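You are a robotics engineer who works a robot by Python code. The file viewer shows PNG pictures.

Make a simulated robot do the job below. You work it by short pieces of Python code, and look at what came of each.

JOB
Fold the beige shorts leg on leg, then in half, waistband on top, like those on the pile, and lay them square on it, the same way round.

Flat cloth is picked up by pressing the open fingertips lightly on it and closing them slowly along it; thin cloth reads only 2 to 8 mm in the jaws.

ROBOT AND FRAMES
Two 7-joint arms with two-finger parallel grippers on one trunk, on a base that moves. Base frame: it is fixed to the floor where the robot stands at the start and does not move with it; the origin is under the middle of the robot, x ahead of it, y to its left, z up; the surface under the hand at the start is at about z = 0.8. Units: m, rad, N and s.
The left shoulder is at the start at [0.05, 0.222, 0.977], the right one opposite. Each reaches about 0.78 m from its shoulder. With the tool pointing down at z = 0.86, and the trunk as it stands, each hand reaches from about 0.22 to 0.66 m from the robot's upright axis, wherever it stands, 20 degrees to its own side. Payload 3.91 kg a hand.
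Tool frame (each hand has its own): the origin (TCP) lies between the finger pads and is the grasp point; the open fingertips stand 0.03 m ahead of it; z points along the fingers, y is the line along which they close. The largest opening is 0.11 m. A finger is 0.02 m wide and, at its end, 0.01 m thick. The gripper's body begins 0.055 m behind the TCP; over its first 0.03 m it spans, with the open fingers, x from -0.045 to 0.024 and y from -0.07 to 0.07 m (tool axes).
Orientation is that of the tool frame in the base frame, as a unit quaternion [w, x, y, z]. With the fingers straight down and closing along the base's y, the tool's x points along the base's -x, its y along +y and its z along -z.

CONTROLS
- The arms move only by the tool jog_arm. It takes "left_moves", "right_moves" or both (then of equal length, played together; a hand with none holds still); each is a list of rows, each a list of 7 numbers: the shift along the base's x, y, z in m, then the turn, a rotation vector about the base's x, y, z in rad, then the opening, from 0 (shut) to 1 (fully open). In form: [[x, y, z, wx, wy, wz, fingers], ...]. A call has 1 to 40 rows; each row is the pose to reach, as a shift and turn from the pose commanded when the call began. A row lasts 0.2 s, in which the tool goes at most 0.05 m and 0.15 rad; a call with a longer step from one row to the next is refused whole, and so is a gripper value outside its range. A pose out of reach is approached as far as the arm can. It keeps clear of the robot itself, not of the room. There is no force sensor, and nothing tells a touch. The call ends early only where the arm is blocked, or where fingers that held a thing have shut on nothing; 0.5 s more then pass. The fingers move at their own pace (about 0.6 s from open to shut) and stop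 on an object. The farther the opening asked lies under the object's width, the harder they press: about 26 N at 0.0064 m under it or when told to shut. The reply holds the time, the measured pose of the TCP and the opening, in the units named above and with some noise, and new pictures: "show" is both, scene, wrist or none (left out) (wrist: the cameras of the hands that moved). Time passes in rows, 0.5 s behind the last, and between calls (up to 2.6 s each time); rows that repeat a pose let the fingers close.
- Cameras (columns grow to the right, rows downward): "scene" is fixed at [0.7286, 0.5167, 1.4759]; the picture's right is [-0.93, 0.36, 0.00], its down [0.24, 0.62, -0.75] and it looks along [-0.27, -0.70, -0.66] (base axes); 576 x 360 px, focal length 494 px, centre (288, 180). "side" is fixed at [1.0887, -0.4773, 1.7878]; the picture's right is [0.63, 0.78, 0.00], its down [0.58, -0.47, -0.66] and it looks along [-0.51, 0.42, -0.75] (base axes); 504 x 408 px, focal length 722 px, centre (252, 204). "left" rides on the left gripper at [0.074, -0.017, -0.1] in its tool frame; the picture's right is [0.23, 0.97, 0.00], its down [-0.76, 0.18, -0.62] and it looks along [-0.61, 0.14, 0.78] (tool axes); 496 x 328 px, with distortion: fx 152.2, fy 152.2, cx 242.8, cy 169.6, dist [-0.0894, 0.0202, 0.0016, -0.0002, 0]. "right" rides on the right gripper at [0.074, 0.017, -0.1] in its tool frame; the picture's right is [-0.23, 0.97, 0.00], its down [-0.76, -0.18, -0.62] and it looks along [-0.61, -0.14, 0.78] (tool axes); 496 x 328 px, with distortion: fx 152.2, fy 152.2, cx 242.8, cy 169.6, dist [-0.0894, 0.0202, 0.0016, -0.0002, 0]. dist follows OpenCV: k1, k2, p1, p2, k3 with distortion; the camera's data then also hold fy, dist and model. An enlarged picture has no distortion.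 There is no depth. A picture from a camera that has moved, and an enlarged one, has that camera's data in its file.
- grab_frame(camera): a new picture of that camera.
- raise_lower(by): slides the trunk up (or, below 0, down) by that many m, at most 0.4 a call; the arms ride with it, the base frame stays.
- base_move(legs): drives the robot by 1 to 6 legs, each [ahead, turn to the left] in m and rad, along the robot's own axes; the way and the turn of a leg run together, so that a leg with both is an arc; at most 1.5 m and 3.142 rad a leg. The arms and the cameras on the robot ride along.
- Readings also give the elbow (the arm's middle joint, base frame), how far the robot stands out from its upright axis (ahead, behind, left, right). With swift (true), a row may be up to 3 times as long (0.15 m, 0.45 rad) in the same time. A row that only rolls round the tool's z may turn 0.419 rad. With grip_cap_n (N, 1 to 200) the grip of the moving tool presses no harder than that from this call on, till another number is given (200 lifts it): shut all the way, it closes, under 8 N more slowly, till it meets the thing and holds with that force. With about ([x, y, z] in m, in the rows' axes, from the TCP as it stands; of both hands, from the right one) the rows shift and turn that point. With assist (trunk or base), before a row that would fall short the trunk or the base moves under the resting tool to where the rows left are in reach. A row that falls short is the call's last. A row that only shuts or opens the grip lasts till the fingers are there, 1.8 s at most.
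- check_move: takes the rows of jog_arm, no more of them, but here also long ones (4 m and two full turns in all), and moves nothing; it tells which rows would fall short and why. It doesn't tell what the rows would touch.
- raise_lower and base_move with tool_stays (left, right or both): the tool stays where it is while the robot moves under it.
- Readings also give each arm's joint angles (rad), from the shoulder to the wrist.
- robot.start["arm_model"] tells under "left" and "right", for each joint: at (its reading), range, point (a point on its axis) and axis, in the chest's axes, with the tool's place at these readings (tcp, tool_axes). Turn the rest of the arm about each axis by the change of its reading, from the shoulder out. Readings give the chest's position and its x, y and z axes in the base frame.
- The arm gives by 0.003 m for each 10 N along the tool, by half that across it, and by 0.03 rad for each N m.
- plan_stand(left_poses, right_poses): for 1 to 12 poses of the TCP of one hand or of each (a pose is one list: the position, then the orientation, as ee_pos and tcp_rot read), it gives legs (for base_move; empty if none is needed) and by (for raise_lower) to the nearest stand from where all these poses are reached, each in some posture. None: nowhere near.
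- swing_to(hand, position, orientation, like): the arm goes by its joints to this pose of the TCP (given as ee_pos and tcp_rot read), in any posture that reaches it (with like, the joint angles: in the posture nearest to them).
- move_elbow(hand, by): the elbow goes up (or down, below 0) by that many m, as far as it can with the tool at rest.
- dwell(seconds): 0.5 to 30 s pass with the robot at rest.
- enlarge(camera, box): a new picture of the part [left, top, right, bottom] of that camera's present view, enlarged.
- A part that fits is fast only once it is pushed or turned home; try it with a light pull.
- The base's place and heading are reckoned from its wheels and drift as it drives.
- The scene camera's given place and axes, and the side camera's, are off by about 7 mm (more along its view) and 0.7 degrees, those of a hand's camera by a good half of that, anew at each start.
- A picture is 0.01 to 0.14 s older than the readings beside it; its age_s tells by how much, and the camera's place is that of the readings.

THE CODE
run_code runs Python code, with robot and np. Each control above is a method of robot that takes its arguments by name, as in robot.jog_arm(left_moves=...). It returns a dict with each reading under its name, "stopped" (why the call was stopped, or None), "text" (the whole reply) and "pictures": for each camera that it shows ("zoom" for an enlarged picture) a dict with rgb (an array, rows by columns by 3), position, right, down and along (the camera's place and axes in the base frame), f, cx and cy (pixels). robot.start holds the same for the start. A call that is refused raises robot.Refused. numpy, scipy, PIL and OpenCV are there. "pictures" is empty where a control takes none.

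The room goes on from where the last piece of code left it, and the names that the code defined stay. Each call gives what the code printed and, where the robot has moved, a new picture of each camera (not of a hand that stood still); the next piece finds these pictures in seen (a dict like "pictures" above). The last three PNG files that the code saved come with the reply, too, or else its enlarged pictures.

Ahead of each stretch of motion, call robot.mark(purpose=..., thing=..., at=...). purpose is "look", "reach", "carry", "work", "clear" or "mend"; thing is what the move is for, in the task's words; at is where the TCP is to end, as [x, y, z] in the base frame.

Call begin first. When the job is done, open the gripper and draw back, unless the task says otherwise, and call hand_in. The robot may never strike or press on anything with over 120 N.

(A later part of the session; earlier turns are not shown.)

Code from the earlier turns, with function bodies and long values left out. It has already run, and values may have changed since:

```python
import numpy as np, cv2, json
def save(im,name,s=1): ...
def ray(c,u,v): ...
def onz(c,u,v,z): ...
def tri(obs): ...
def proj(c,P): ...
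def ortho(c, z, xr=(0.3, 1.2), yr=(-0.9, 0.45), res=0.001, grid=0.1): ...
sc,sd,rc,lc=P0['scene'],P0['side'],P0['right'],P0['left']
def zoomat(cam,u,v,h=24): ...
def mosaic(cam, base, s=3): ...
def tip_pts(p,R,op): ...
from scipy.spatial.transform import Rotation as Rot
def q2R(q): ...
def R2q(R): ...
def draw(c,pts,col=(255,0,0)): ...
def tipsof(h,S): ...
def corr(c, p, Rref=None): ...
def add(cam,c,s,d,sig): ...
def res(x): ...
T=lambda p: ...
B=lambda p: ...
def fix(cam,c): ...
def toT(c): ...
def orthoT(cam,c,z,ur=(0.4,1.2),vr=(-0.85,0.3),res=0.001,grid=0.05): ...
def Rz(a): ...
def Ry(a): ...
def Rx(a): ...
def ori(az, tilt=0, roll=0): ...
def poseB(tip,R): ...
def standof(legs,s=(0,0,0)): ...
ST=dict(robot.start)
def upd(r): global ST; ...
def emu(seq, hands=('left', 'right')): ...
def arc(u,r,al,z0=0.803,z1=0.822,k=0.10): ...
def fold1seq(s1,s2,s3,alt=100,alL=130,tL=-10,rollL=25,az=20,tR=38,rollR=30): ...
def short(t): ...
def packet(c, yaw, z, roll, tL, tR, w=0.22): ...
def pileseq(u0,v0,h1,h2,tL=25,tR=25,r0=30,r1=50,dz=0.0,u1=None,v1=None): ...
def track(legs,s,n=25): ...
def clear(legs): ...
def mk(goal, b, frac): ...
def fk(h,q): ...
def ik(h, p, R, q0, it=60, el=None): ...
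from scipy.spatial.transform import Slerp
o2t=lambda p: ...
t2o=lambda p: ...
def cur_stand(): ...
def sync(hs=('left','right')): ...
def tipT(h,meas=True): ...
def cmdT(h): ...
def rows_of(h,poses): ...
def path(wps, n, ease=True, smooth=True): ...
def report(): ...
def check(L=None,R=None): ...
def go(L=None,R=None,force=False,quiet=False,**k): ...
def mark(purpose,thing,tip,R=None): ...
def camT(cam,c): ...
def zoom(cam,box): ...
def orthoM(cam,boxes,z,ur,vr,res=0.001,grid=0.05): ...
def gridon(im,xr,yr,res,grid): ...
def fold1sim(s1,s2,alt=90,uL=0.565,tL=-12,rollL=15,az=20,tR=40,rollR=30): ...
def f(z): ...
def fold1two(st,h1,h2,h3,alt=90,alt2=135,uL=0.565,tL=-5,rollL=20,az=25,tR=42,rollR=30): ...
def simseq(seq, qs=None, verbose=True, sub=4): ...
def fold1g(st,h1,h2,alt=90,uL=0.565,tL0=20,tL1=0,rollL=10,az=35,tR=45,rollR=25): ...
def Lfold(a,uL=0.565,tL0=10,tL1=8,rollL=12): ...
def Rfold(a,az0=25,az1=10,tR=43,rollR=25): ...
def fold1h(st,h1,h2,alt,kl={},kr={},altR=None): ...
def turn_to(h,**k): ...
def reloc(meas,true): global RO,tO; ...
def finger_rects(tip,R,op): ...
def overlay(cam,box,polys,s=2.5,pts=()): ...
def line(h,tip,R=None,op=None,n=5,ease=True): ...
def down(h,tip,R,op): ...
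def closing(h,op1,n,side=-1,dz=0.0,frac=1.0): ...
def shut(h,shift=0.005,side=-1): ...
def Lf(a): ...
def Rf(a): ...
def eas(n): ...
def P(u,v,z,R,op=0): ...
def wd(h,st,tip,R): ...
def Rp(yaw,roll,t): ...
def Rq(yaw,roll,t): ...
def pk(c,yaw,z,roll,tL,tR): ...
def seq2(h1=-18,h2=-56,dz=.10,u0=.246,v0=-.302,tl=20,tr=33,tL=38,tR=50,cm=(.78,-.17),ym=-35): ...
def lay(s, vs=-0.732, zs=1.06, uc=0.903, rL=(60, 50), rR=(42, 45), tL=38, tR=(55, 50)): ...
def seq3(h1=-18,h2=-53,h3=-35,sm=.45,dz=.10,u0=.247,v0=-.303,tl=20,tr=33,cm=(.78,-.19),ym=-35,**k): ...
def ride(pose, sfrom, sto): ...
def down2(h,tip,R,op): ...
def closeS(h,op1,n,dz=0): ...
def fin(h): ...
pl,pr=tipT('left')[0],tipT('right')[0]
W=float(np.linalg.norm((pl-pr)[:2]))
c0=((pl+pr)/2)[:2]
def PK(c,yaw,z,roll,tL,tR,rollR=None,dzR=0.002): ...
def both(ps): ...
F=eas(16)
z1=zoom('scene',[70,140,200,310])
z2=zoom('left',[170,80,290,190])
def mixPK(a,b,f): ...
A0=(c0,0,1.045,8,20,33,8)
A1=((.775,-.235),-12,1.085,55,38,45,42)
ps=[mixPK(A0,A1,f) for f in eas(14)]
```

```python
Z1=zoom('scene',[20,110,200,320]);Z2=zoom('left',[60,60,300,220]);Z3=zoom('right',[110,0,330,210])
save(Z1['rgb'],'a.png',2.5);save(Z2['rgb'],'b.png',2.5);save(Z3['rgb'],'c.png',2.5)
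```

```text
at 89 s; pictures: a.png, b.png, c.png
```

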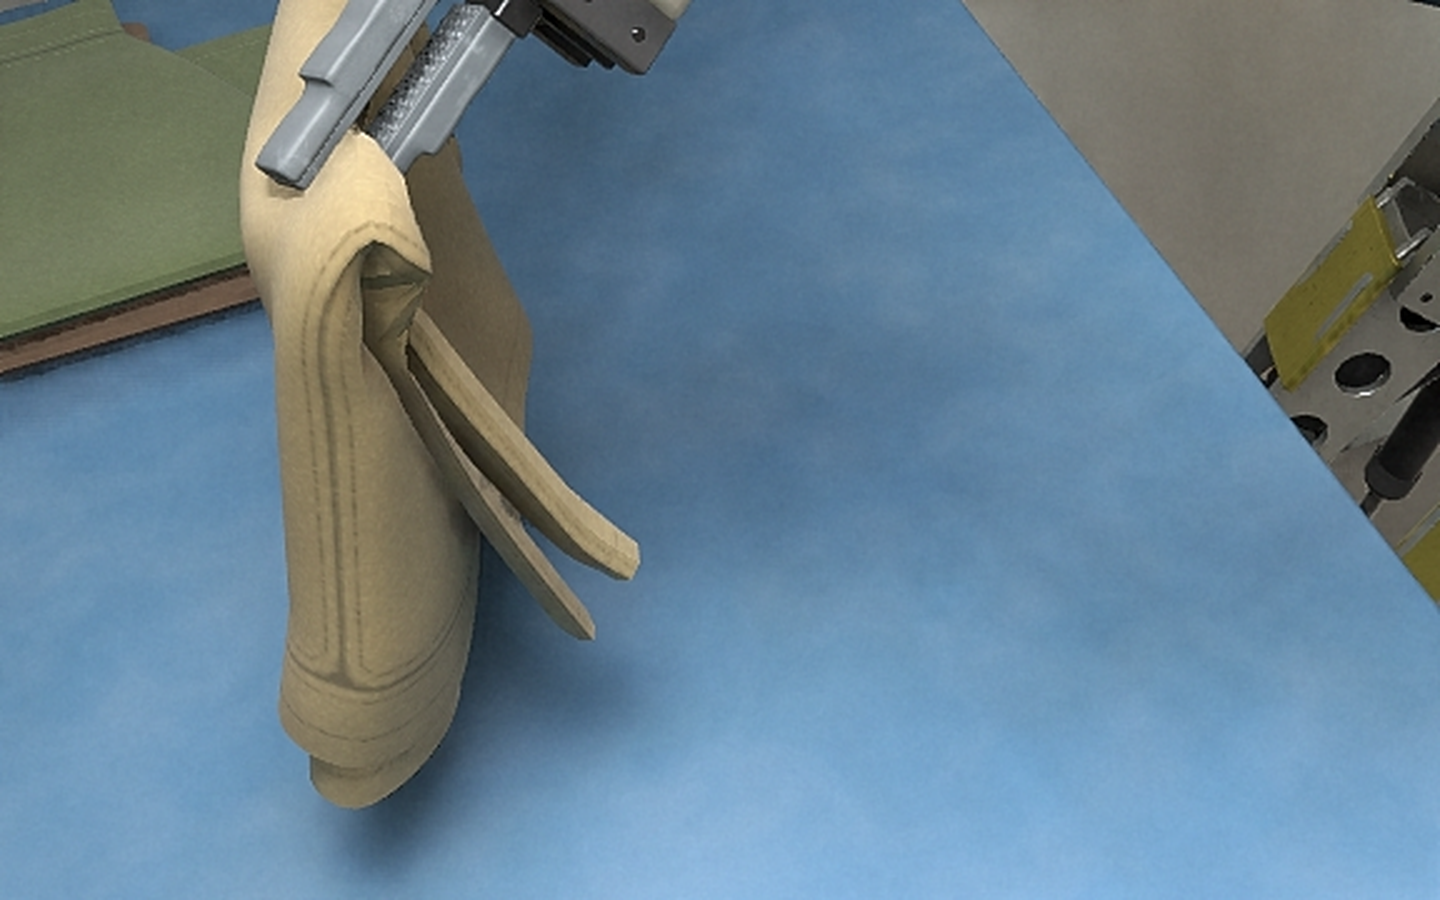

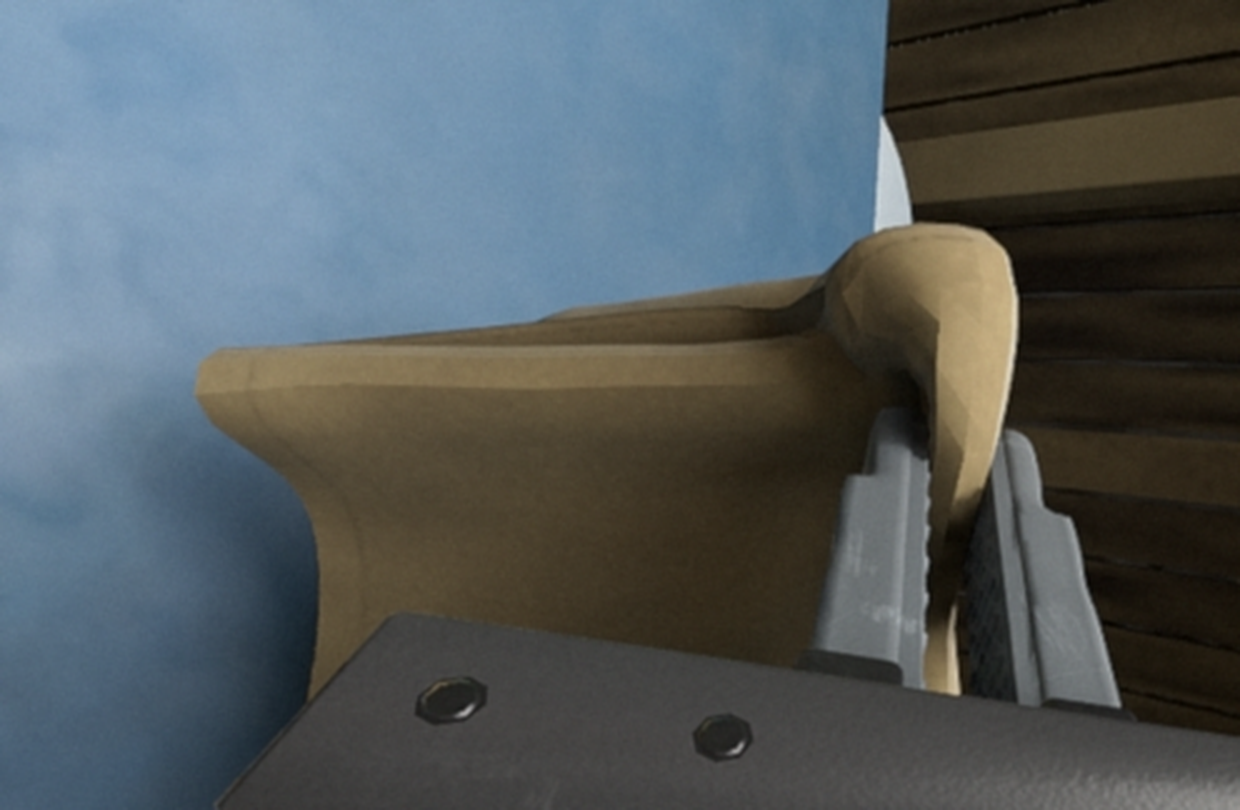

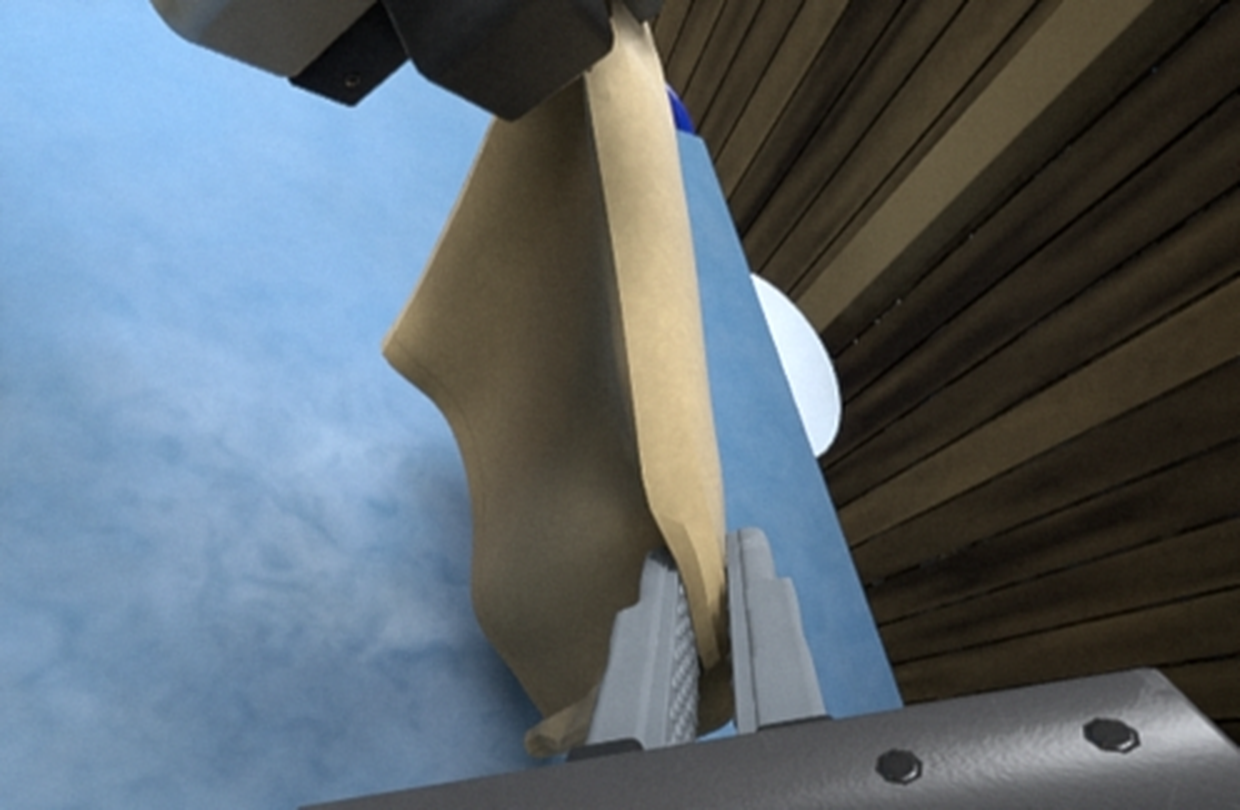

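```python
c1,c2,c3=camT('scene',Z1),camT('left',Z2),camT('right',Z3)
tl=tipT('left')[0]
def rel(p): return np.round(Rz(12)@(p-tl),3)   # x: toward the waist side, y: outward past the left grip
for n,o in[('outer-layer inner hem corner',[(c1,636/2.5,565/2.5),(c2,200/2.5,372/2.5),(c3,385/2.5,348/2.5)]),
           ('fold end',[(c1,375/2.5,225/2.5),(c2,950/2.5,232/2.5)]),
           ('waistband end',[(c1,355/2.5,806/2.5),(camT('side',sd),408,389)])]:
    p,e=tri(o);print(n,np.round(p,3),rel(p),np.round(e,4))
o,d=ray(c1,590/2.5,638/2.5);p=o+d*(0.905-o[2])/d[2];print(rel(p))
for px in[(470,500),(475,600),(540,715)]:
    o,d=ray(c3,px[0]/2.5,px[1]/2.5);print(px,rel(o+d*(0.897-o[2])/d[2]))
```

```text
outer-layer inner hem corner [ 0.735 -0.133  0.901] [-0.06  -0.007 -0.184] [0.0003 0.0011 0.0008]
fold end [ 0.778 -0.101  1.094] [-0.024  0.034  0.01 ] [0.0043 0.0043]
waistband end [ 0.852 -0.124  0.843] [ 0.053  0.026 -0.242] [0.0025 0.0025]
[-0.043  0.026 -0.18 ]
(470, 500) [-0.023 -0.089 -0.188]
(475, 600) [-0.026 -0.149 -0.188]
(540, 715) [ 0.001 -0.217 -0.188]
at 89 s; pictures: none, as the robot has not moved
```

```python
def onrel(c,px,y):
    o,d=ray(c,px[0]/2.5,px[1]/2.5);o=Rz(12)@(o-tl);d=Rz(12)@d;return np.round(o+d*(y-o[1])/d[1],3)
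for n,px in[('wb tip',(355,806)),('wb left',(280,715)),('wb right',(462,680)),('seam',(345,680)),('top',(375,228))]:
    print(n,[onrel(c1,px,y).tolist() for y in(.02,.04)])
def lay2(s,vs=-.768,vsR=-.758,zs=1.045,uc=.905,rL=(60,50),rR=(50,45),tL=38,tR=(52,50)):
    m=lambda a:a[0]+(a[1]-a[0])*s;z=m((zs,.85))
    return (np.array([uc+W/2,m((vs,-.512)),z]),Rq(-90,m(rL),tL)),(np.array([uc-W/2,m((vsR,-.512)),z]),Rq(-90,m(rR),m(tR)))
def seq4(u0=.248,v0=-.36,h2=-51,h3=-28,sm=.5,dz=0,cm=(.77,-.13),ym=-40,**k):
    s1=np.r_[cur_stand(),0];s2=np.array([u0,v0,h2,dz]);s3=np.array([u0,v0,h3,dz])
    a=PK(cm,ym,1.09,55,38,48,45)
    seq=[(s1,a[0][:2],a[1][:2])]
    up=lambda X:tuple((x[0]+[0,0,.045],x[1]) for x in X)
    seq+=[(s2,*up(lay2(0,**k))),(s2,*lay2(0,**k)),(s2,*lay2(sm/2,**k)),(s2,*lay2(sm,**k)),(s3,*lay2(sm,**k)),(s3,*lay2((sm+1)/2,**k)),(s3,*lay2(1,**k))]
    L,R=lay2(1,**k);seq+=[(s3,(L[0]-.07*L[1][:,2],L[1]),(R[0]-.07*R[1][:,2],R[1]))]
    return seq
for kw in[{},dict(sm=.42),dict(sm=.42,h3=-32),dict(v0=-.34,h2=-52,h3=-31),dict(v0=-.34,h2=-52,h3=-33,sm=.45),dict(v0=-.301,h2=-56,h3=-36,sm=.42),dict(v0=-.301,h2=-55,h3=-38,sm=.35),dict(vs=-.785,vsR=-.775)]:
    print(kw,short(emu(seq4(**kw))))
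simseq(seq4());
```

```text
wb tip [[0.052, 0.02, -0.248], [0.045, 0.04, -0.224]]
wb left [[0.062, 0.02, -0.193], [0.055, 0.04, -0.17]]
wb right [[0.003, 0.02, -0.195], [-0.002, 0.04, -0.172]]
seam [[0.038, 0.02, -0.182], [0.032, 0.04, -0.16]]
top [[-0.019, 0.02, 0.002], [-0.023, 0.04, 0.017]]
{} OK
{'sm': 0.42} OK
{'sm': 0.42, 'h3': -32} OK
{'v0': -0.34, 'h2': -52, 'h3': -31} OK
{'v0': -0.34, 'h2': -52, 'h3': -33, 'sm': 0.45} OK
{'v0': -0.301, 'h2': -56, 'h3': -36, 'sm': 0.42} OK
{'v0': -0.301, 'h2': -55, 'h3': -38, 'sm': 0.35} OK
{'vs': -0.785, 'vsR': -0.775} OK
 -17  l e0.000 d0.300 el[0.48, 0.17, 1.12] q[2.7, 1.4, -2.3, 2.2, 0.9, -1.3, -0.8] r e0.000 d0.411 el[0.46, -0.54, 1.27] q[2.3, -0.1, -1.7, 1.7, -2.0, 1.0, 0.7]
 -51  l e0.000 d0.558 el[0.71, -0.38, 1.17] q[2.0, 0.5, -2.2, 0.8, 1.6, -0.4, -1.4] r e0.000 d0.548 el[0.35, -0.68, 1.19] q[2.0, -0.3, -1.9, 0.9, -2.0, 0.7, 0.2]
 -51  l e0.000 d0.552 el[0.71, -0.38, 1.16] q[1.9, 0.5, -2.3, 0.8, 1.5, -0.3, -1.2] r e0.000 d0.541 el[0.35, -0.69, 1.17] q[1.9, -0.3, -2.0, 0.9, -2.1, 0.7, 0.4]
 -51  l e0.000 d0.512 el[0.73, -0.31, 1.16] q[2.0, 0.7, -2.4, 1.2, 1.0, -0.3, -0.8] r e0.000 d0.530 el[0.36, -0.67, 1.16] q[1.9, -0.4, -2.0, 1.0, -2.2, 0.8, 0.6]
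 -51  l e0.000 d0.481 el[0.74, -0.25, 1.14] q[2.0, 0.9, -2.3, 1.4, 0.8, -0.4, -0.7] r e0.018 d0.530 el[0.38, -0.67, 1.09] q[1.6, -0.4, -1.8, 1.0, -2.6, 1.0, 0.6]
 -28  l e0.000 d0.566 el[0.68, -0.29, 1.1] q[1.7, 0.2, -2.1, 0.7, 1.8, -0.3, -1.7] r e0.000 d0.451 el[0.44, -0.74, 1.1] q[1.7, 0.1, -1.8, 1.5, -2.6, 1.3, 0.8]
 -28  l e0.000 d0.540 el[0.69, -0.24, 1.12] q[1.8, 0.3, -2.4, 0.9, 1.3, -0.1, -1.1] r e0.000 d0.469 el[0.46, -0.69, 1.07] q[1.6, -0.0, -1.8, 1.4, -2.7, 1.4, 0.9]
 -28  l e0.000 d0.523 el[0.69, -0.18, 1.08] q[1.6, 0.6, -2.1, 1.1, 0.9, -0.2, -1.0] r e0.000 d0.497 el[0.48, -0.64, 1.04] q[1.5, -0.2, -1.9, 1.3, -2.7, 1.4, 0.9]
 -28  l e0.000 d0.461 el[0.68, -0.11, 1.09] q[1.7, 0.8, -2.0, 1.5, 0.7, -0.3, -1.0] r e0.000 d0.454 el[0.48, -0.64, 1.06] q[1.5, -0.2, -1.8, 1.5, -2.7, 1.6, 1.0]
at 89 s; pictures: scene, side
```

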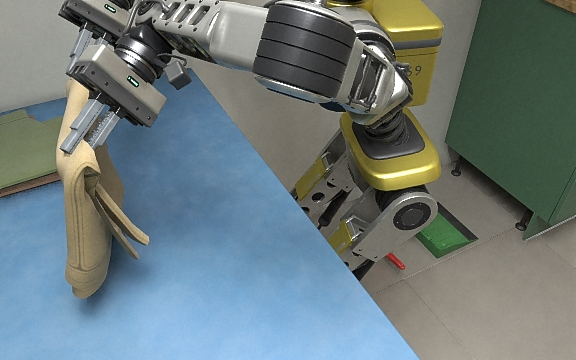

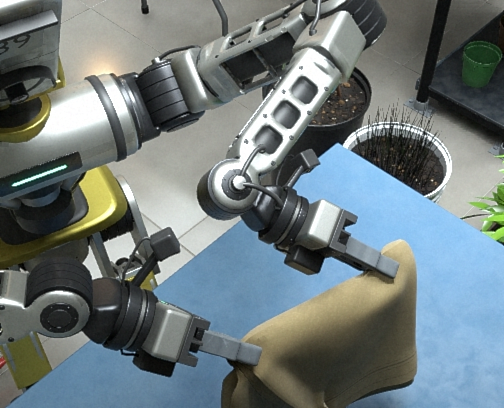

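```python
simseq(seq4(u0=.247,v0=-.301,h2=-56,h3=-37,sm=.42,vs=-.762,vsR=-.752,cm=(.80,-.19),ym=-42));
A2=((.80,-.19),-42,1.092,57,38,48,47)
ps=[mixPK(A1,A2,f) for f in eas(9)]
go(*both(ps))
st=cur_stand();el=o2t(ST['right_elbow']);e2=ride((el,np.eye(3)),st,[st[0],st[1],-56])[0];print('elbow after turn',e2)
if e2[1]>-.70:
    r=turn_to(-55.5)
```

```text
-17  l e0.000 d0.329 el[0.52, 0.13, 1.18] q[2.5, 1.2, -2.3, 2.1, 0.9, -1.2, -0.6] r e0.000 d0.401 el[0.46, -0.58, 1.26] q[2.3, 0.0, -1.8, 1.8, -2.1, 1.0, 0.6]
 -56  l e0.000 d0.576 el[0.7, -0.38, 1.15] q[1.9, 0.4, -2.0, 0.5, 1.7, -0.5, -1.5] r e0.032 d0.579 el[0.34, -0.61, 1.15] q[1.8, -0.4, -1.8, 0.5, -1.9, 0.6, -0.2]
 -56  l e0.000 d0.570 el[0.71, -0.37, 1.14] q[1.8, 0.5, -2.1, 0.6, 1.6, -0.4, -1.4] r e0.006 d0.574 el[0.35, -0.61, 1.13] q[1.8, -0.4, -1.8, 0.6, -2.0, 0.6, -0.1]
 -56  l e0.000 d0.535 el[0.73, -0.31, 1.15] q[1.9, 0.7, -2.3, 1.0, 1.2, -0.3, -0.9] r e0.005 d0.559 el[0.35, -0.62, 1.12] q[1.8, -0.4, -1.9, 0.8, -2.2, 0.7, 0.3]
 -56  l e0.000 d0.505 el[0.75, -0.26, 1.14] q[1.9, 0.8, -2.3, 1.2, 0.9, -0.4, -0.7] r e0.024 d0.550 el[0.35, -0.62, 1.08] q[1.6, -0.4, -1.7, 0.8, -2.5, 0.9, 0.3]
 -37  l e0.000 d0.575 el[0.68, -0.3, 1.1] q[1.7, 0.2, -2.1, 0.5, 1.8, -0.3, -1.6] r e0.000 d0.484 el[0.39, -0.69, 1.09] q[1.6, 0.1, -1.7, 1.3, -2.6, 1.1, 0.5]
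 -37  l e0.000 d0.539 el[0.7, -0.23, 1.12] q[1.8, 0.4, -2.4, 1.0, 1.1, -0.2, -0.8] r e0.000 d0.490 el[0.41, -0.65, 1.06] q[1.5, -0.1, -1.8, 1.3, -2.7, 1.2, 0.7]
 -37  l e0.000 d0.515 el[0.72, -0.17, 1.08] q[1.6, 0.7, -2.2, 1.1, 0.7, -0.2, -0.7] r e0.000 d0.510 el[0.43, -0.6, 1.02] q[1.4, -0.3, -1.8, 1.2, -2.8, 1.3, 0.8]
 -37  l e0.000 d0.451 el[0.71, -0.09, 1.11] q[1.8, 0.9, -2.1, 1.5, 0.6, -0.4, -0.7] r e0.000 d0.460 el[0.43, -0.62, 1.04] q[1.5, -0.2, -1.8, 1.5, -2.8, 1.5, 0.8]
t 90.9 stand [  0.247  -0.301 -17.321] chest z 1.0779 stopped None
left tip [ 0.8655 -0.1173  1.0915] -cmd [-0.0005 -0.0007 -0.0005] rot err 0.004 open 0.0104 elbow [0.528 0.132 1.161] q [2.41, 1.21, -2.13, 2.1, 0.86, -1.22, -0.63]
right tip [ 0.7338 -0.2636  1.0932] -cmd [-0.0001 -0.0002 -0.0008] rot err 0.003 open 0.0107 elbow [ 0.458 -0.581  1.26 ] q [2.24, 0.01, -1.76, 1.79, -2.11, 1.0, 0.64]
elbow after turn [ 0.23665071 -0.65138921  1.26      ]
t 93.3 stand [  0.248  -0.297 -55.366] chest z 1.0779 stopped None
left tip [ 0.847  -0.5359  1.0922] -cmd [0. 0. 0.] rot err 0.000 open 0.0104 elbow [ 0.733 -0.132  1.162] q [2.41, 1.2, -2.13, 2.1, 0.86, -1.22, -0.63]
right tip [ 0.653  -0.5699  1.0936] -cmd [0. 0. 0.] rot err 0.000 open 0.0107 elbow [ 0.241 -0.651  1.26 ] q [2.24, 0.01, -1.76, 1.79, -2.1, 1.0, 0.64]
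at 93 s; pictures: scene, right, left, side
```

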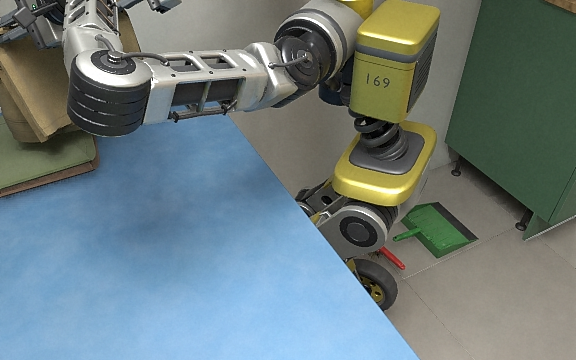

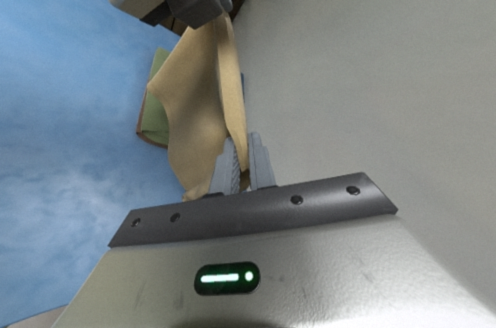

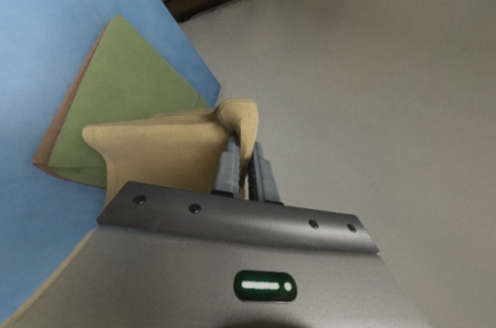

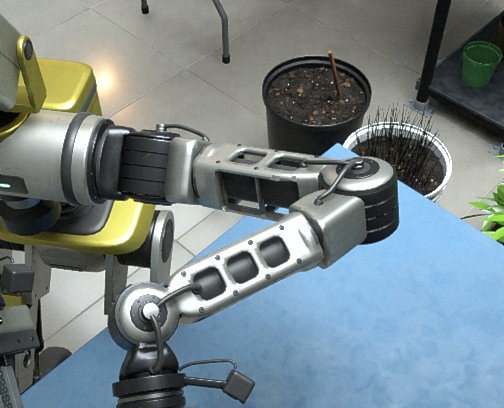

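```python
a=orthoM('left',[[0,0,300,260],[10,100,130,220],[60,0,240,120]],0.823,(0.6,1.25),(-0.9,-0.35),0.0007,0.05)
b=orthoM('right',[[0,0,300,260],[110,30,210,170]],0.823,(0.6,1.25),(-0.9,-0.35),0.0007,0.05)
save(np.hstack([a,b]),'a.png')
b=orthoM('left',[[0,0,300,260],[120,0,260,120]],0.80,(0.6,1.25),(-0.9,-0.35),0.0007,0.05);save(b,'b.png')
save(zoom('scene',[0,0,200,210])['rgb'],'c.png',2)
```

```text
at 97 s; pictures: a.png, b.png, c.png
```

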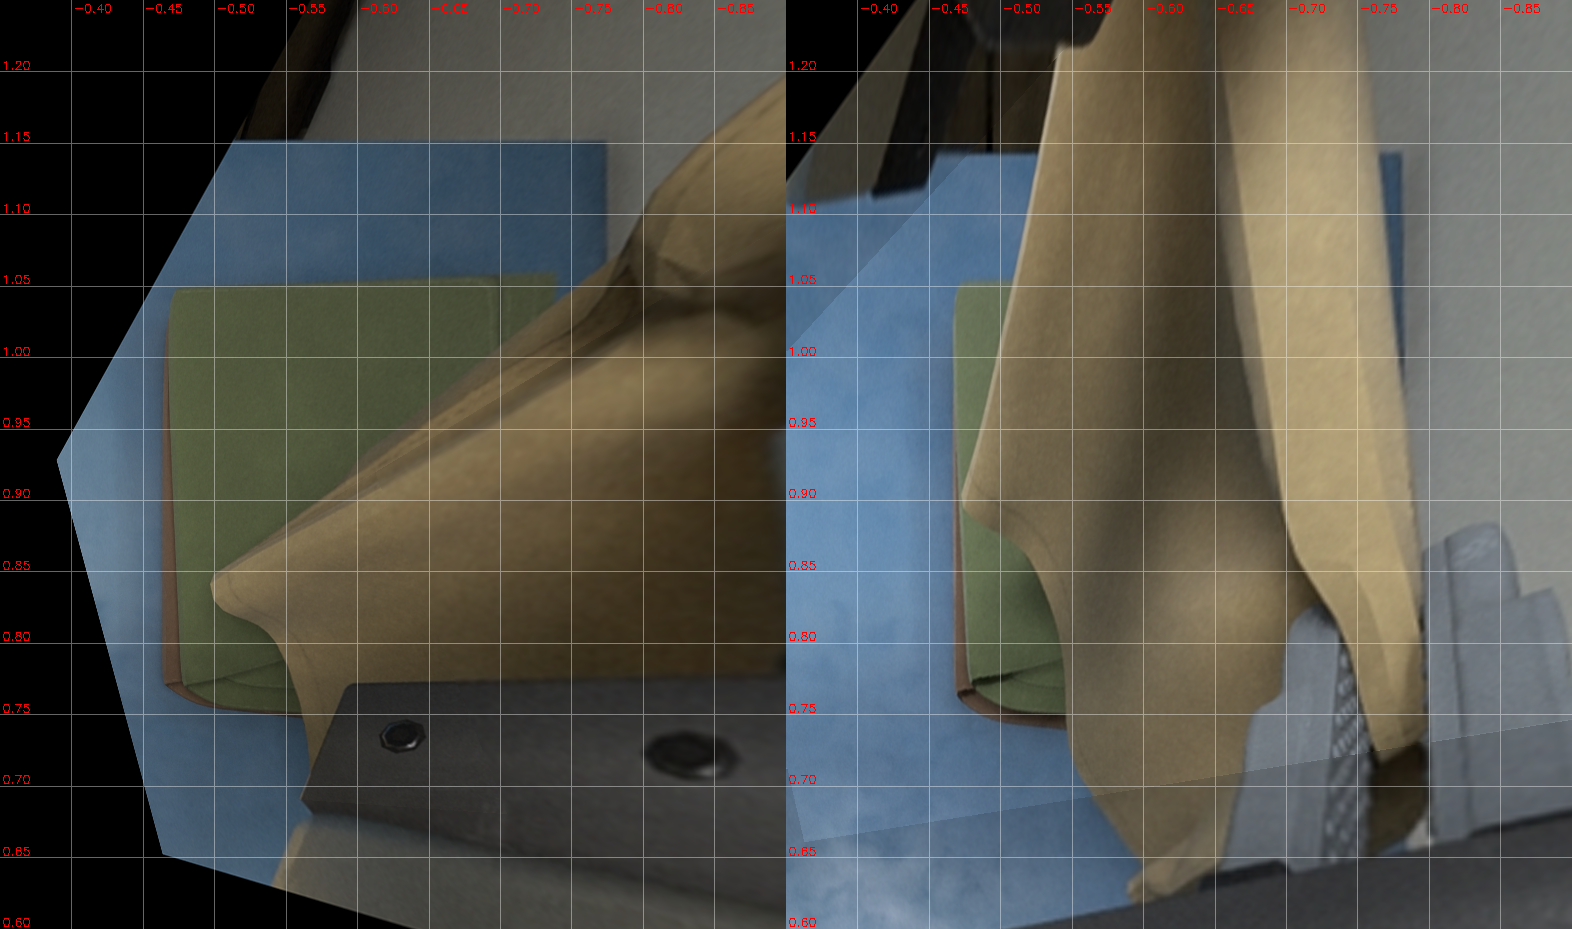

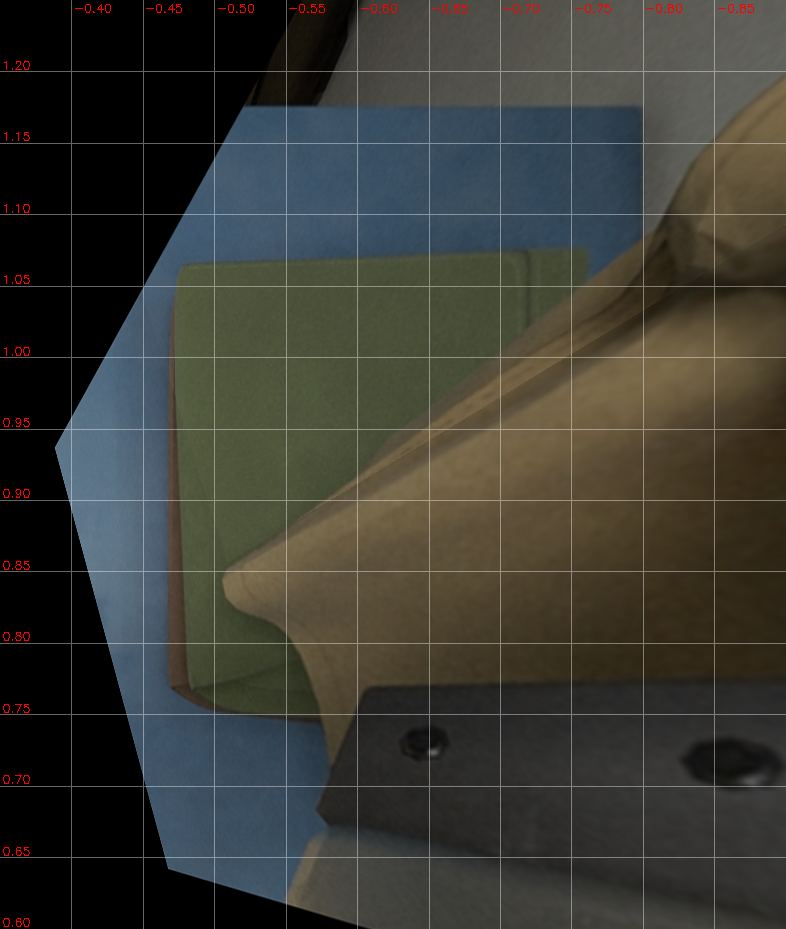

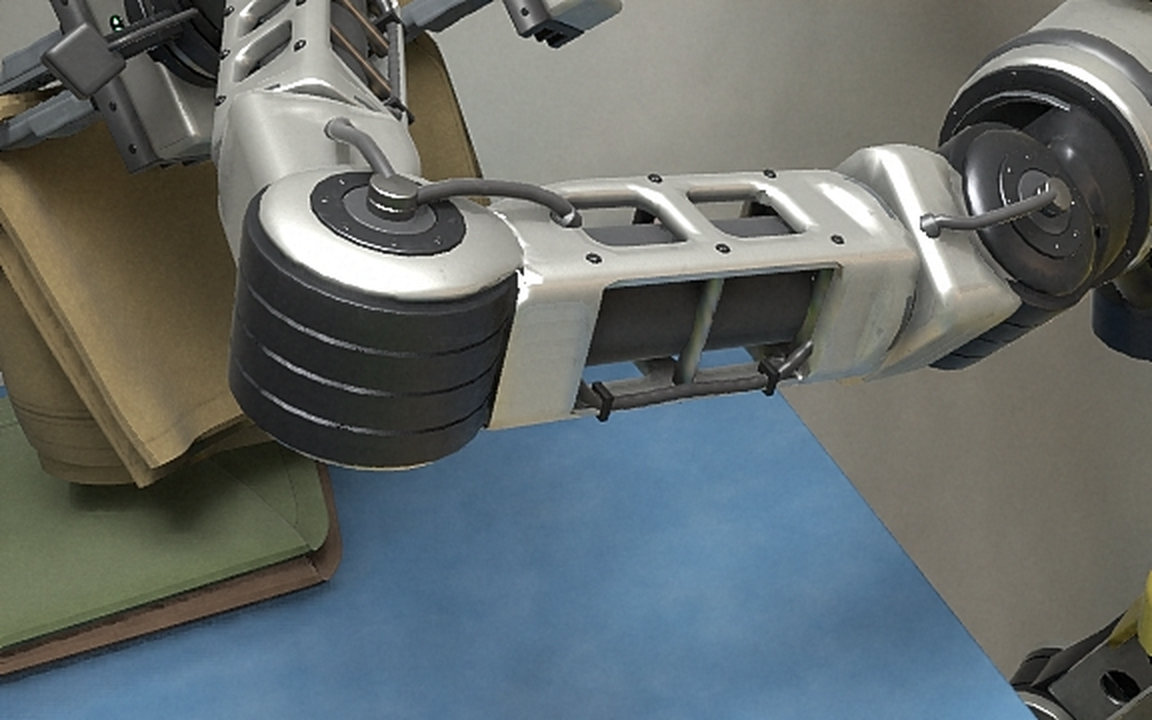

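```python
UL,UR=1.009,1.009-W
def HL(v,z,roll=62,t=42,u=None): return (np.array([u or UL,v,z]),Rq(-90,roll,t),0.0)
def HR(v,z,roll=62,t=59,u=None): return (np.array([u or UR,v,z]),Rq(-90,roll,t),0.0)
n=18;F=(lambda t:t-np.sin(2*np.pi*t)/(2*np.pi))(np.arange(1,n+1)/n)
def interp(a,b,f): return (a[0]+(b[0]-a[0])*f,Slerp([0,1],Rot.from_matrix([a[1],b[1]]))(min(1,max(0,f))).as_matrix(),a[2]+(b[2]-a[2])*f)
Lh,Rh=HL(-.758,1.085),HR(-.750,1.085)
L=[interp(cmdT('left'),Lh,f) for f in F];R=[interp(cmdT('right'),Rh,f) for f in F]
st=np.r_[cur_stand(),0];s3=st.copy();s3[2]=-39
tail=[(st,HL(-.758,1.04)[:2],HR(-.75,1.04)[:2]),(st,HL(-.735,1.005)[:2],HR(-.73,1.005,52)[:2]),(st,HL(-.665,.955,58)[:2],HR(-.665,.955,35)[:2]),(s3,HL(-.665,.955,58)[:2],HR(-.665,.955,35)[:2]),(s3,HL(-.58,.89,55,40)[:2],HR(-.58,.89,38,55)[:2]),(s3,HL(-.506,.853,50,38)[:2],HR(-.506,.853,40,52)[:2])]
full=[(st,L[i][:2],R[i][:2]) for i in(8,17)]+tail
print(short(emu(full)));simseq(full);
print(np.round([np.linalg.norm(a[0]-b[0]) for a,b in zip(L,R)],3))
go(L,R)
```

```text
OK
 -55  l e0.000 d0.448 el[0.74, -0.23, 1.18] q[2.2, 0.9, -2.1, 1.5, 0.9, -0.8, -0.7] r e0.000 d0.475 el[0.28, -0.65, 1.22] q[2.1, -0.1, -1.9, 1.4, -2.3, 0.8, 0.5]
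 -55  l e0.000 d0.575 el[0.7, -0.38, 1.14] q[1.8, 0.4, -2.0, 0.5, 1.4, -0.5, -1.3] r e0.000 d0.564 el[0.34, -0.62, 1.15] q[1.9, -0.3, -2.0, 0.7, -2.2, 0.5, 0.1]
 -55  l e0.000 d0.570 el[0.71, -0.37, 1.13] q[1.8, 0.4, -2.1, 0.6, 1.3, -0.4, -1.1] r e0.000 d0.561 el[0.34, -0.63, 1.13] q[1.8, -0.3, -2.0, 0.7, -2.4, 0.5, 0.3]
 -55  l e0.000 d0.553 el[0.72, -0.34, 1.13] q[1.8, 0.6, -2.1, 0.8, 1.0, -0.4, -0.8] r e0.000 d0.558 el[0.34, -0.63, 1.12] q[1.8, -0.3, -2.0, 0.8, -2.3, 0.5, 0.4]
 -55  l e0.000 d0.512 el[0.75, -0.27, 1.12] q[1.8, 0.8, -2.1, 1.2, 0.7, -0.4, -0.6] r e0.000 d0.548 el[0.34, -0.63, 1.1] q[1.7, -0.3, -1.9, 0.9, -2.3, 0.5, 0.5]
 -39  l e0.000 d0.573 el[0.68, -0.31, 1.1] q[1.7, 0.2, -2.2, 0.6, 1.4, -0.3, -1.1] r e0.000 d0.487 el[0.36, -0.7, 1.12] q[1.7, 0.1, -1.9, 1.3, -2.5, 0.7, 0.8]
 -39  l e0.000 d0.534 el[0.72, -0.22, 1.09] q[1.7, 0.5, -2.2, 1.0, 0.7, -0.3, -0.6] r e0.000 d0.493 el[0.4, -0.65, 1.09] q[1.6, -0.1, -2.0, 1.3, -2.6, 1.0, 1.0]
 -39  l e0.000 d0.510 el[0.72, -0.16, 1.09] q[1.7, 0.7, -2.2, 1.2, 0.6, -0.2, -0.6] r e0.000 d0.513 el[0.43, -0.59, 1.06] q[1.5, -0.3, -2.0, 1.2, -2.6, 1.1, 1.0]
[0.197 0.197 0.197 0.197 0.197 0.196 0.196 0.196 0.196 0.196 0.196 0.197
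 0.197 0.197 0.197 0.198 0.198 0.198]
t 101.2 stand [  0.248  -0.297 -55.366] chest z 1.0774 stopped None
left tip [ 1.0075 -0.7585  1.0845] -cmd [-0.0015 -0.0005 -0.0005] rot err 0.008 open 0.0104 elbow [ 0.7   -0.375  1.141] q [1.83, 0.43, -1.97, 0.55, 1.38, -0.5, -1.31]
right tip [ 0.8114 -0.7505  1.0837] -cmd [-0.0001 -0.0005 -0.0013] rot err 0.002 open 0.0107 elbow [ 0.336 -0.623  1.151] q [1.87, -0.32, -1.98, 0.7, -2.21, 0.48, 0.14]
at 101 s; pictures: scene, right, left, side
```

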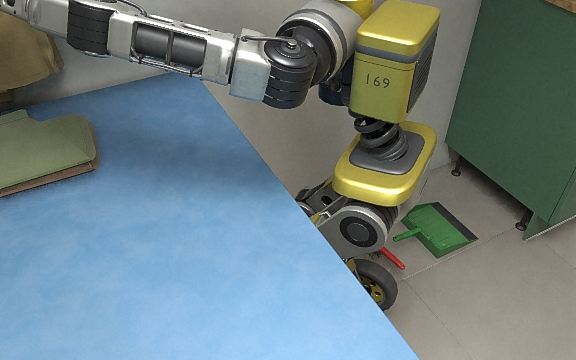

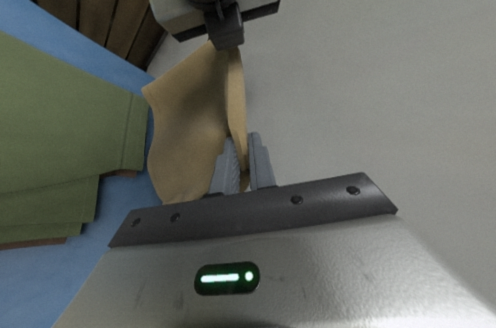

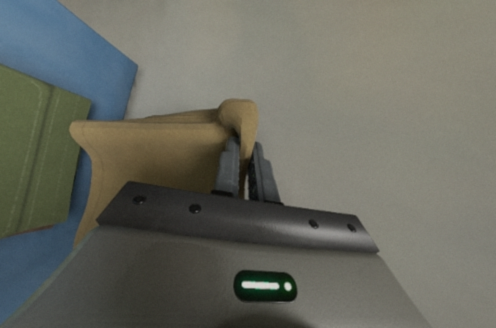

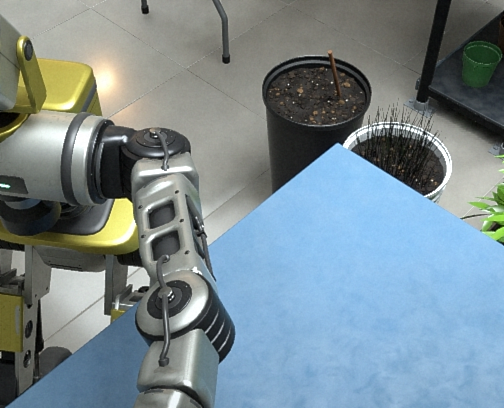

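```python
Z2=zoom('left',[0,50,270,260]);Z3=zoom('right',[60,30,280,240]);Z1=zoom('scene',[0,20,130,150])
save(Z1['rgb'],'a.png',2);save(Z2['rgb'],'b.png',2.5);save(Z3['rgb'],'c.png',2.5)
```

```text
at 102 s; pictures: a.png, b.png, c.png
```

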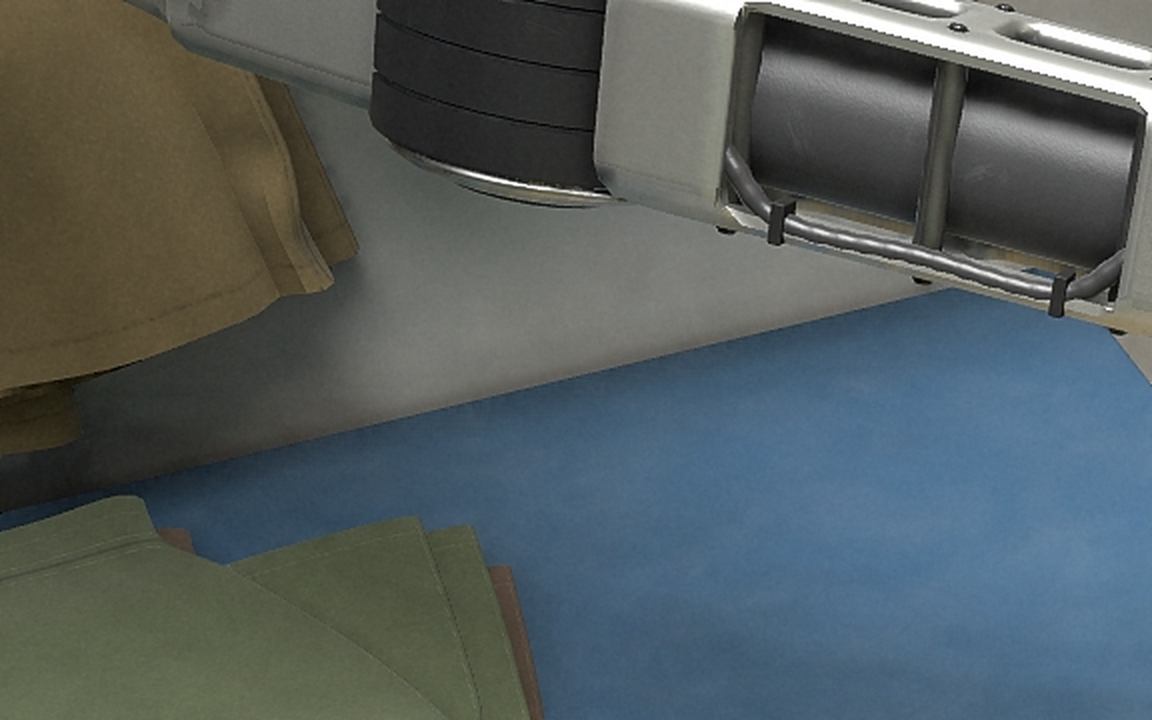

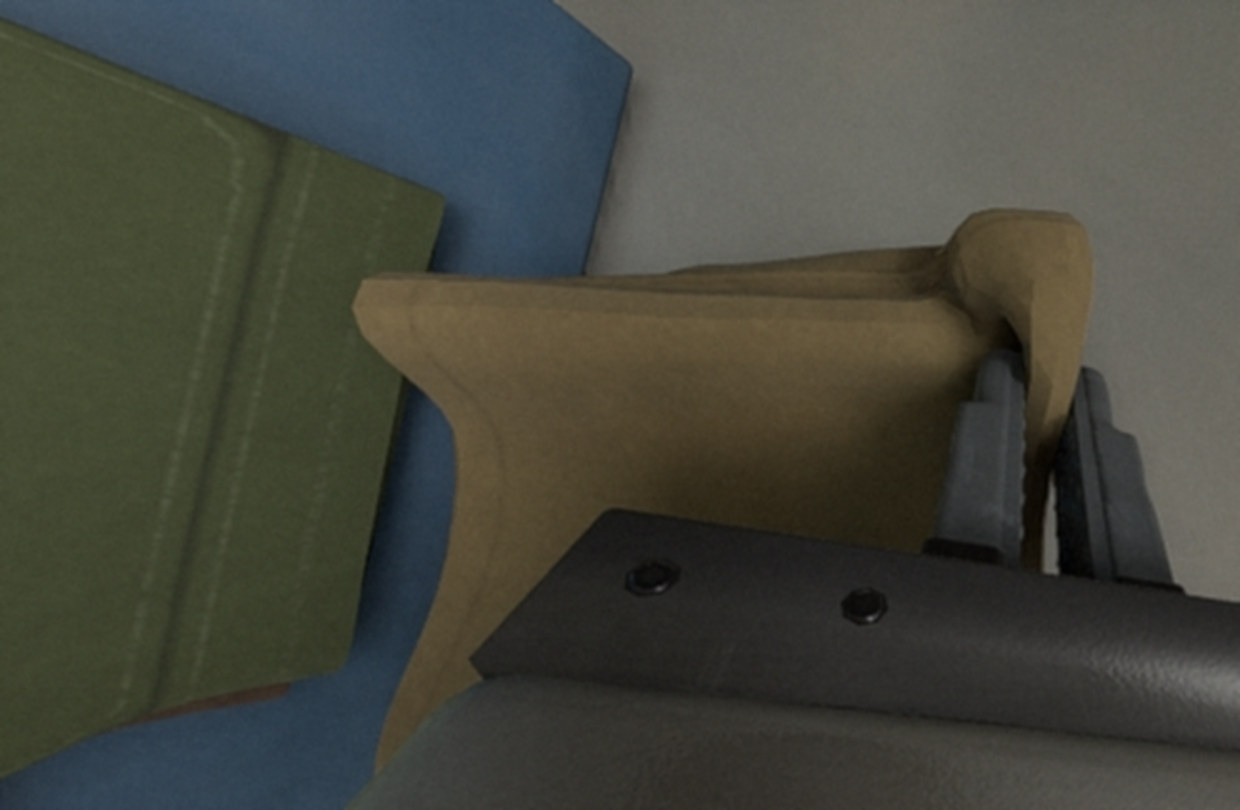

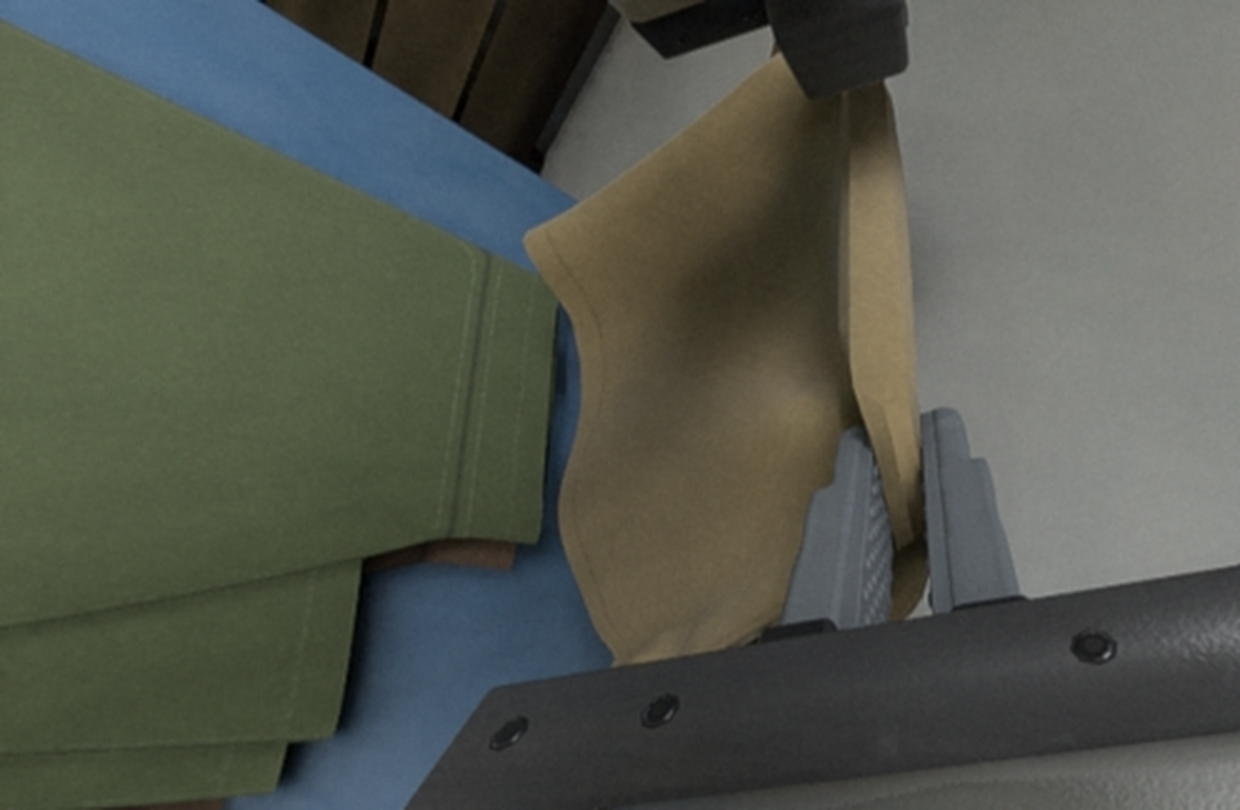

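```python
c1,c2,c3=camT('scene',Z1),camT('left',Z2),camT('right',Z3)
for n,o in[('inner hem corner',[(c2,358/2.5,292/2.5),(c3,524/2.5,238/2.5)]),('pile wb near',[(c2,345/2.5,668/2.5),(c3,540/2.5,542/2.5)]),('pile seam far',[(c2,288/2.5,135/2.5),(c3,490/2.5,253/2.5)]),('pile seam near',[(c2,152/2.5,708/2.5),(c3,452/2.5,538/2.5)]),('pile seam near (scene)',[(c1,166/2,541/2),(c3,452/2.5,538/2.5)]),('outer hem',[(c1,333/2,283/2),(c3,615/2.5,668/2.5)])]:
    p,e=tri(o);print(n,np.round(p,3),np.round(e,4))
for px in[(565,308),(580,390),(560,500),(580,595)]: print(px,np.round(onz(c3,px[0]/2.5,px[1]/2.5,.895),3))
for px in[(410,380),(455,450),(435,600),(378,750)]: print(px,np.round(onz(c2,px[0]/2.5,px[1]/2.5,.895),3))
print('table corner',onz(c2,632/2.5,68/2.5,.8),'pile far wb',onz(c2,445/2.5,197/2.5,.826))
for px in[(0,392),(130,362),(280,298),(358,250),(30,452)]:
    o,d=ray(c1,px[0]/2,px[1]/2);print(px,np.round(o+d*(-.745-o[1])/d[1],3))
```

```text
inner hem corner [ 1.003 -0.695  0.903] [0.0002 0.0002]
pile wb near [ 0.87  -0.742  0.826] [0.0003 0.0003]
pile seam far [ 1.057 -0.695  0.827] [0.0006 0.0006]
pile seam near [ 0.865 -0.703  0.823] [0.0005 0.0005]
pile seam near (scene) [ 0.862 -0.703  0.828] [0.0004 0.0004]
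outer hem [ 0.776 -0.755  0.9  ] [0.0092 0.0092]
(565, 308) [ 0.979 -0.72   0.895]
(580, 390) [ 0.931 -0.731  0.895]
(560, 500) [ 0.865 -0.728  0.895]
(580, 595) [ 0.82  -0.741  0.895]
(410, 380) [ 0.982 -0.713  0.895]
(455, 450) [ 0.963 -0.727  0.895]
(435, 600) [ 0.912 -0.732  0.895]
(378, 750) [ 0.865 -0.727  0.895]
table corner [ 1.17643486 -0.80000771  0.8       ] pile far wb [ 1.05941551 -0.73501139  0.826     ]
(0, 392) [ 0.901 -0.745  0.888]
(130, 362) [ 0.852 -0.745  0.888]
(280, 298) [ 0.789 -0.745  0.901]
(358, 250) [ 0.754 -0.745  0.914]
(30, 452) [ 0.9   -0.745  0.859]
at 102 s; pictures: none, as the robot has not moved
```

```python
KL=[(-.758,1.075,62),(-.758,1.058,62),(-.757,1.040,62),(-.749,1.022,62),(-.728,1.005,61),(-.705,.987,60),(-.685,.971,59),(-.671,.960,58),(-.665,.955,58)]
KR=[(-.750,1.075,62),(-.750,1.058,60),(-.749,1.040,57),(-.742,1.022,53),(-.723,1.005,49),(-.702,.987,44),(-.684,.971,40),(-.671,.960,37),(-.665,.955,35)]
L=[HL(*k) for k in KL];R=[HR(*k) for k in KR]
go(L,R)
Z2=zoom('left',[0,40,290,280]);Z3=zoom('right',[0,20,290,260]);Z1=zoom('scene',[0,40,160,200])
save(Z1['rgb'],'a.png',2);save(Z2['rgb'],'b.png',2.5);save(Z3['rgb'],'c.png',2.5)
```

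```text
t 104.2 stand [  0.248  -0.297 -55.366] chest z 1.0772 stopped None
left tip [ 1.0086 -0.6656  0.9552] -cmd [-0.0004 -0.0006  0.0002] rot err 0.007 open 0.0104 elbow [ 0.748 -0.271  1.115] q [1.79, 0.82, -2.11, 1.16, 0.67, -0.45, -0.61]
right tip [ 0.8113 -0.6647  0.9546] -cmd [-0.0003  0.0003 -0.0004] rot err 0.004 open 0.0104 elbow [ 0.341 -0.63   1.103] q [1.69, -0.32, -1.92, 0.88, -2.31, 0.53, 0.56]
at 104 s; pictures: scene, right, left, side, a.png, b.png, c.png
```

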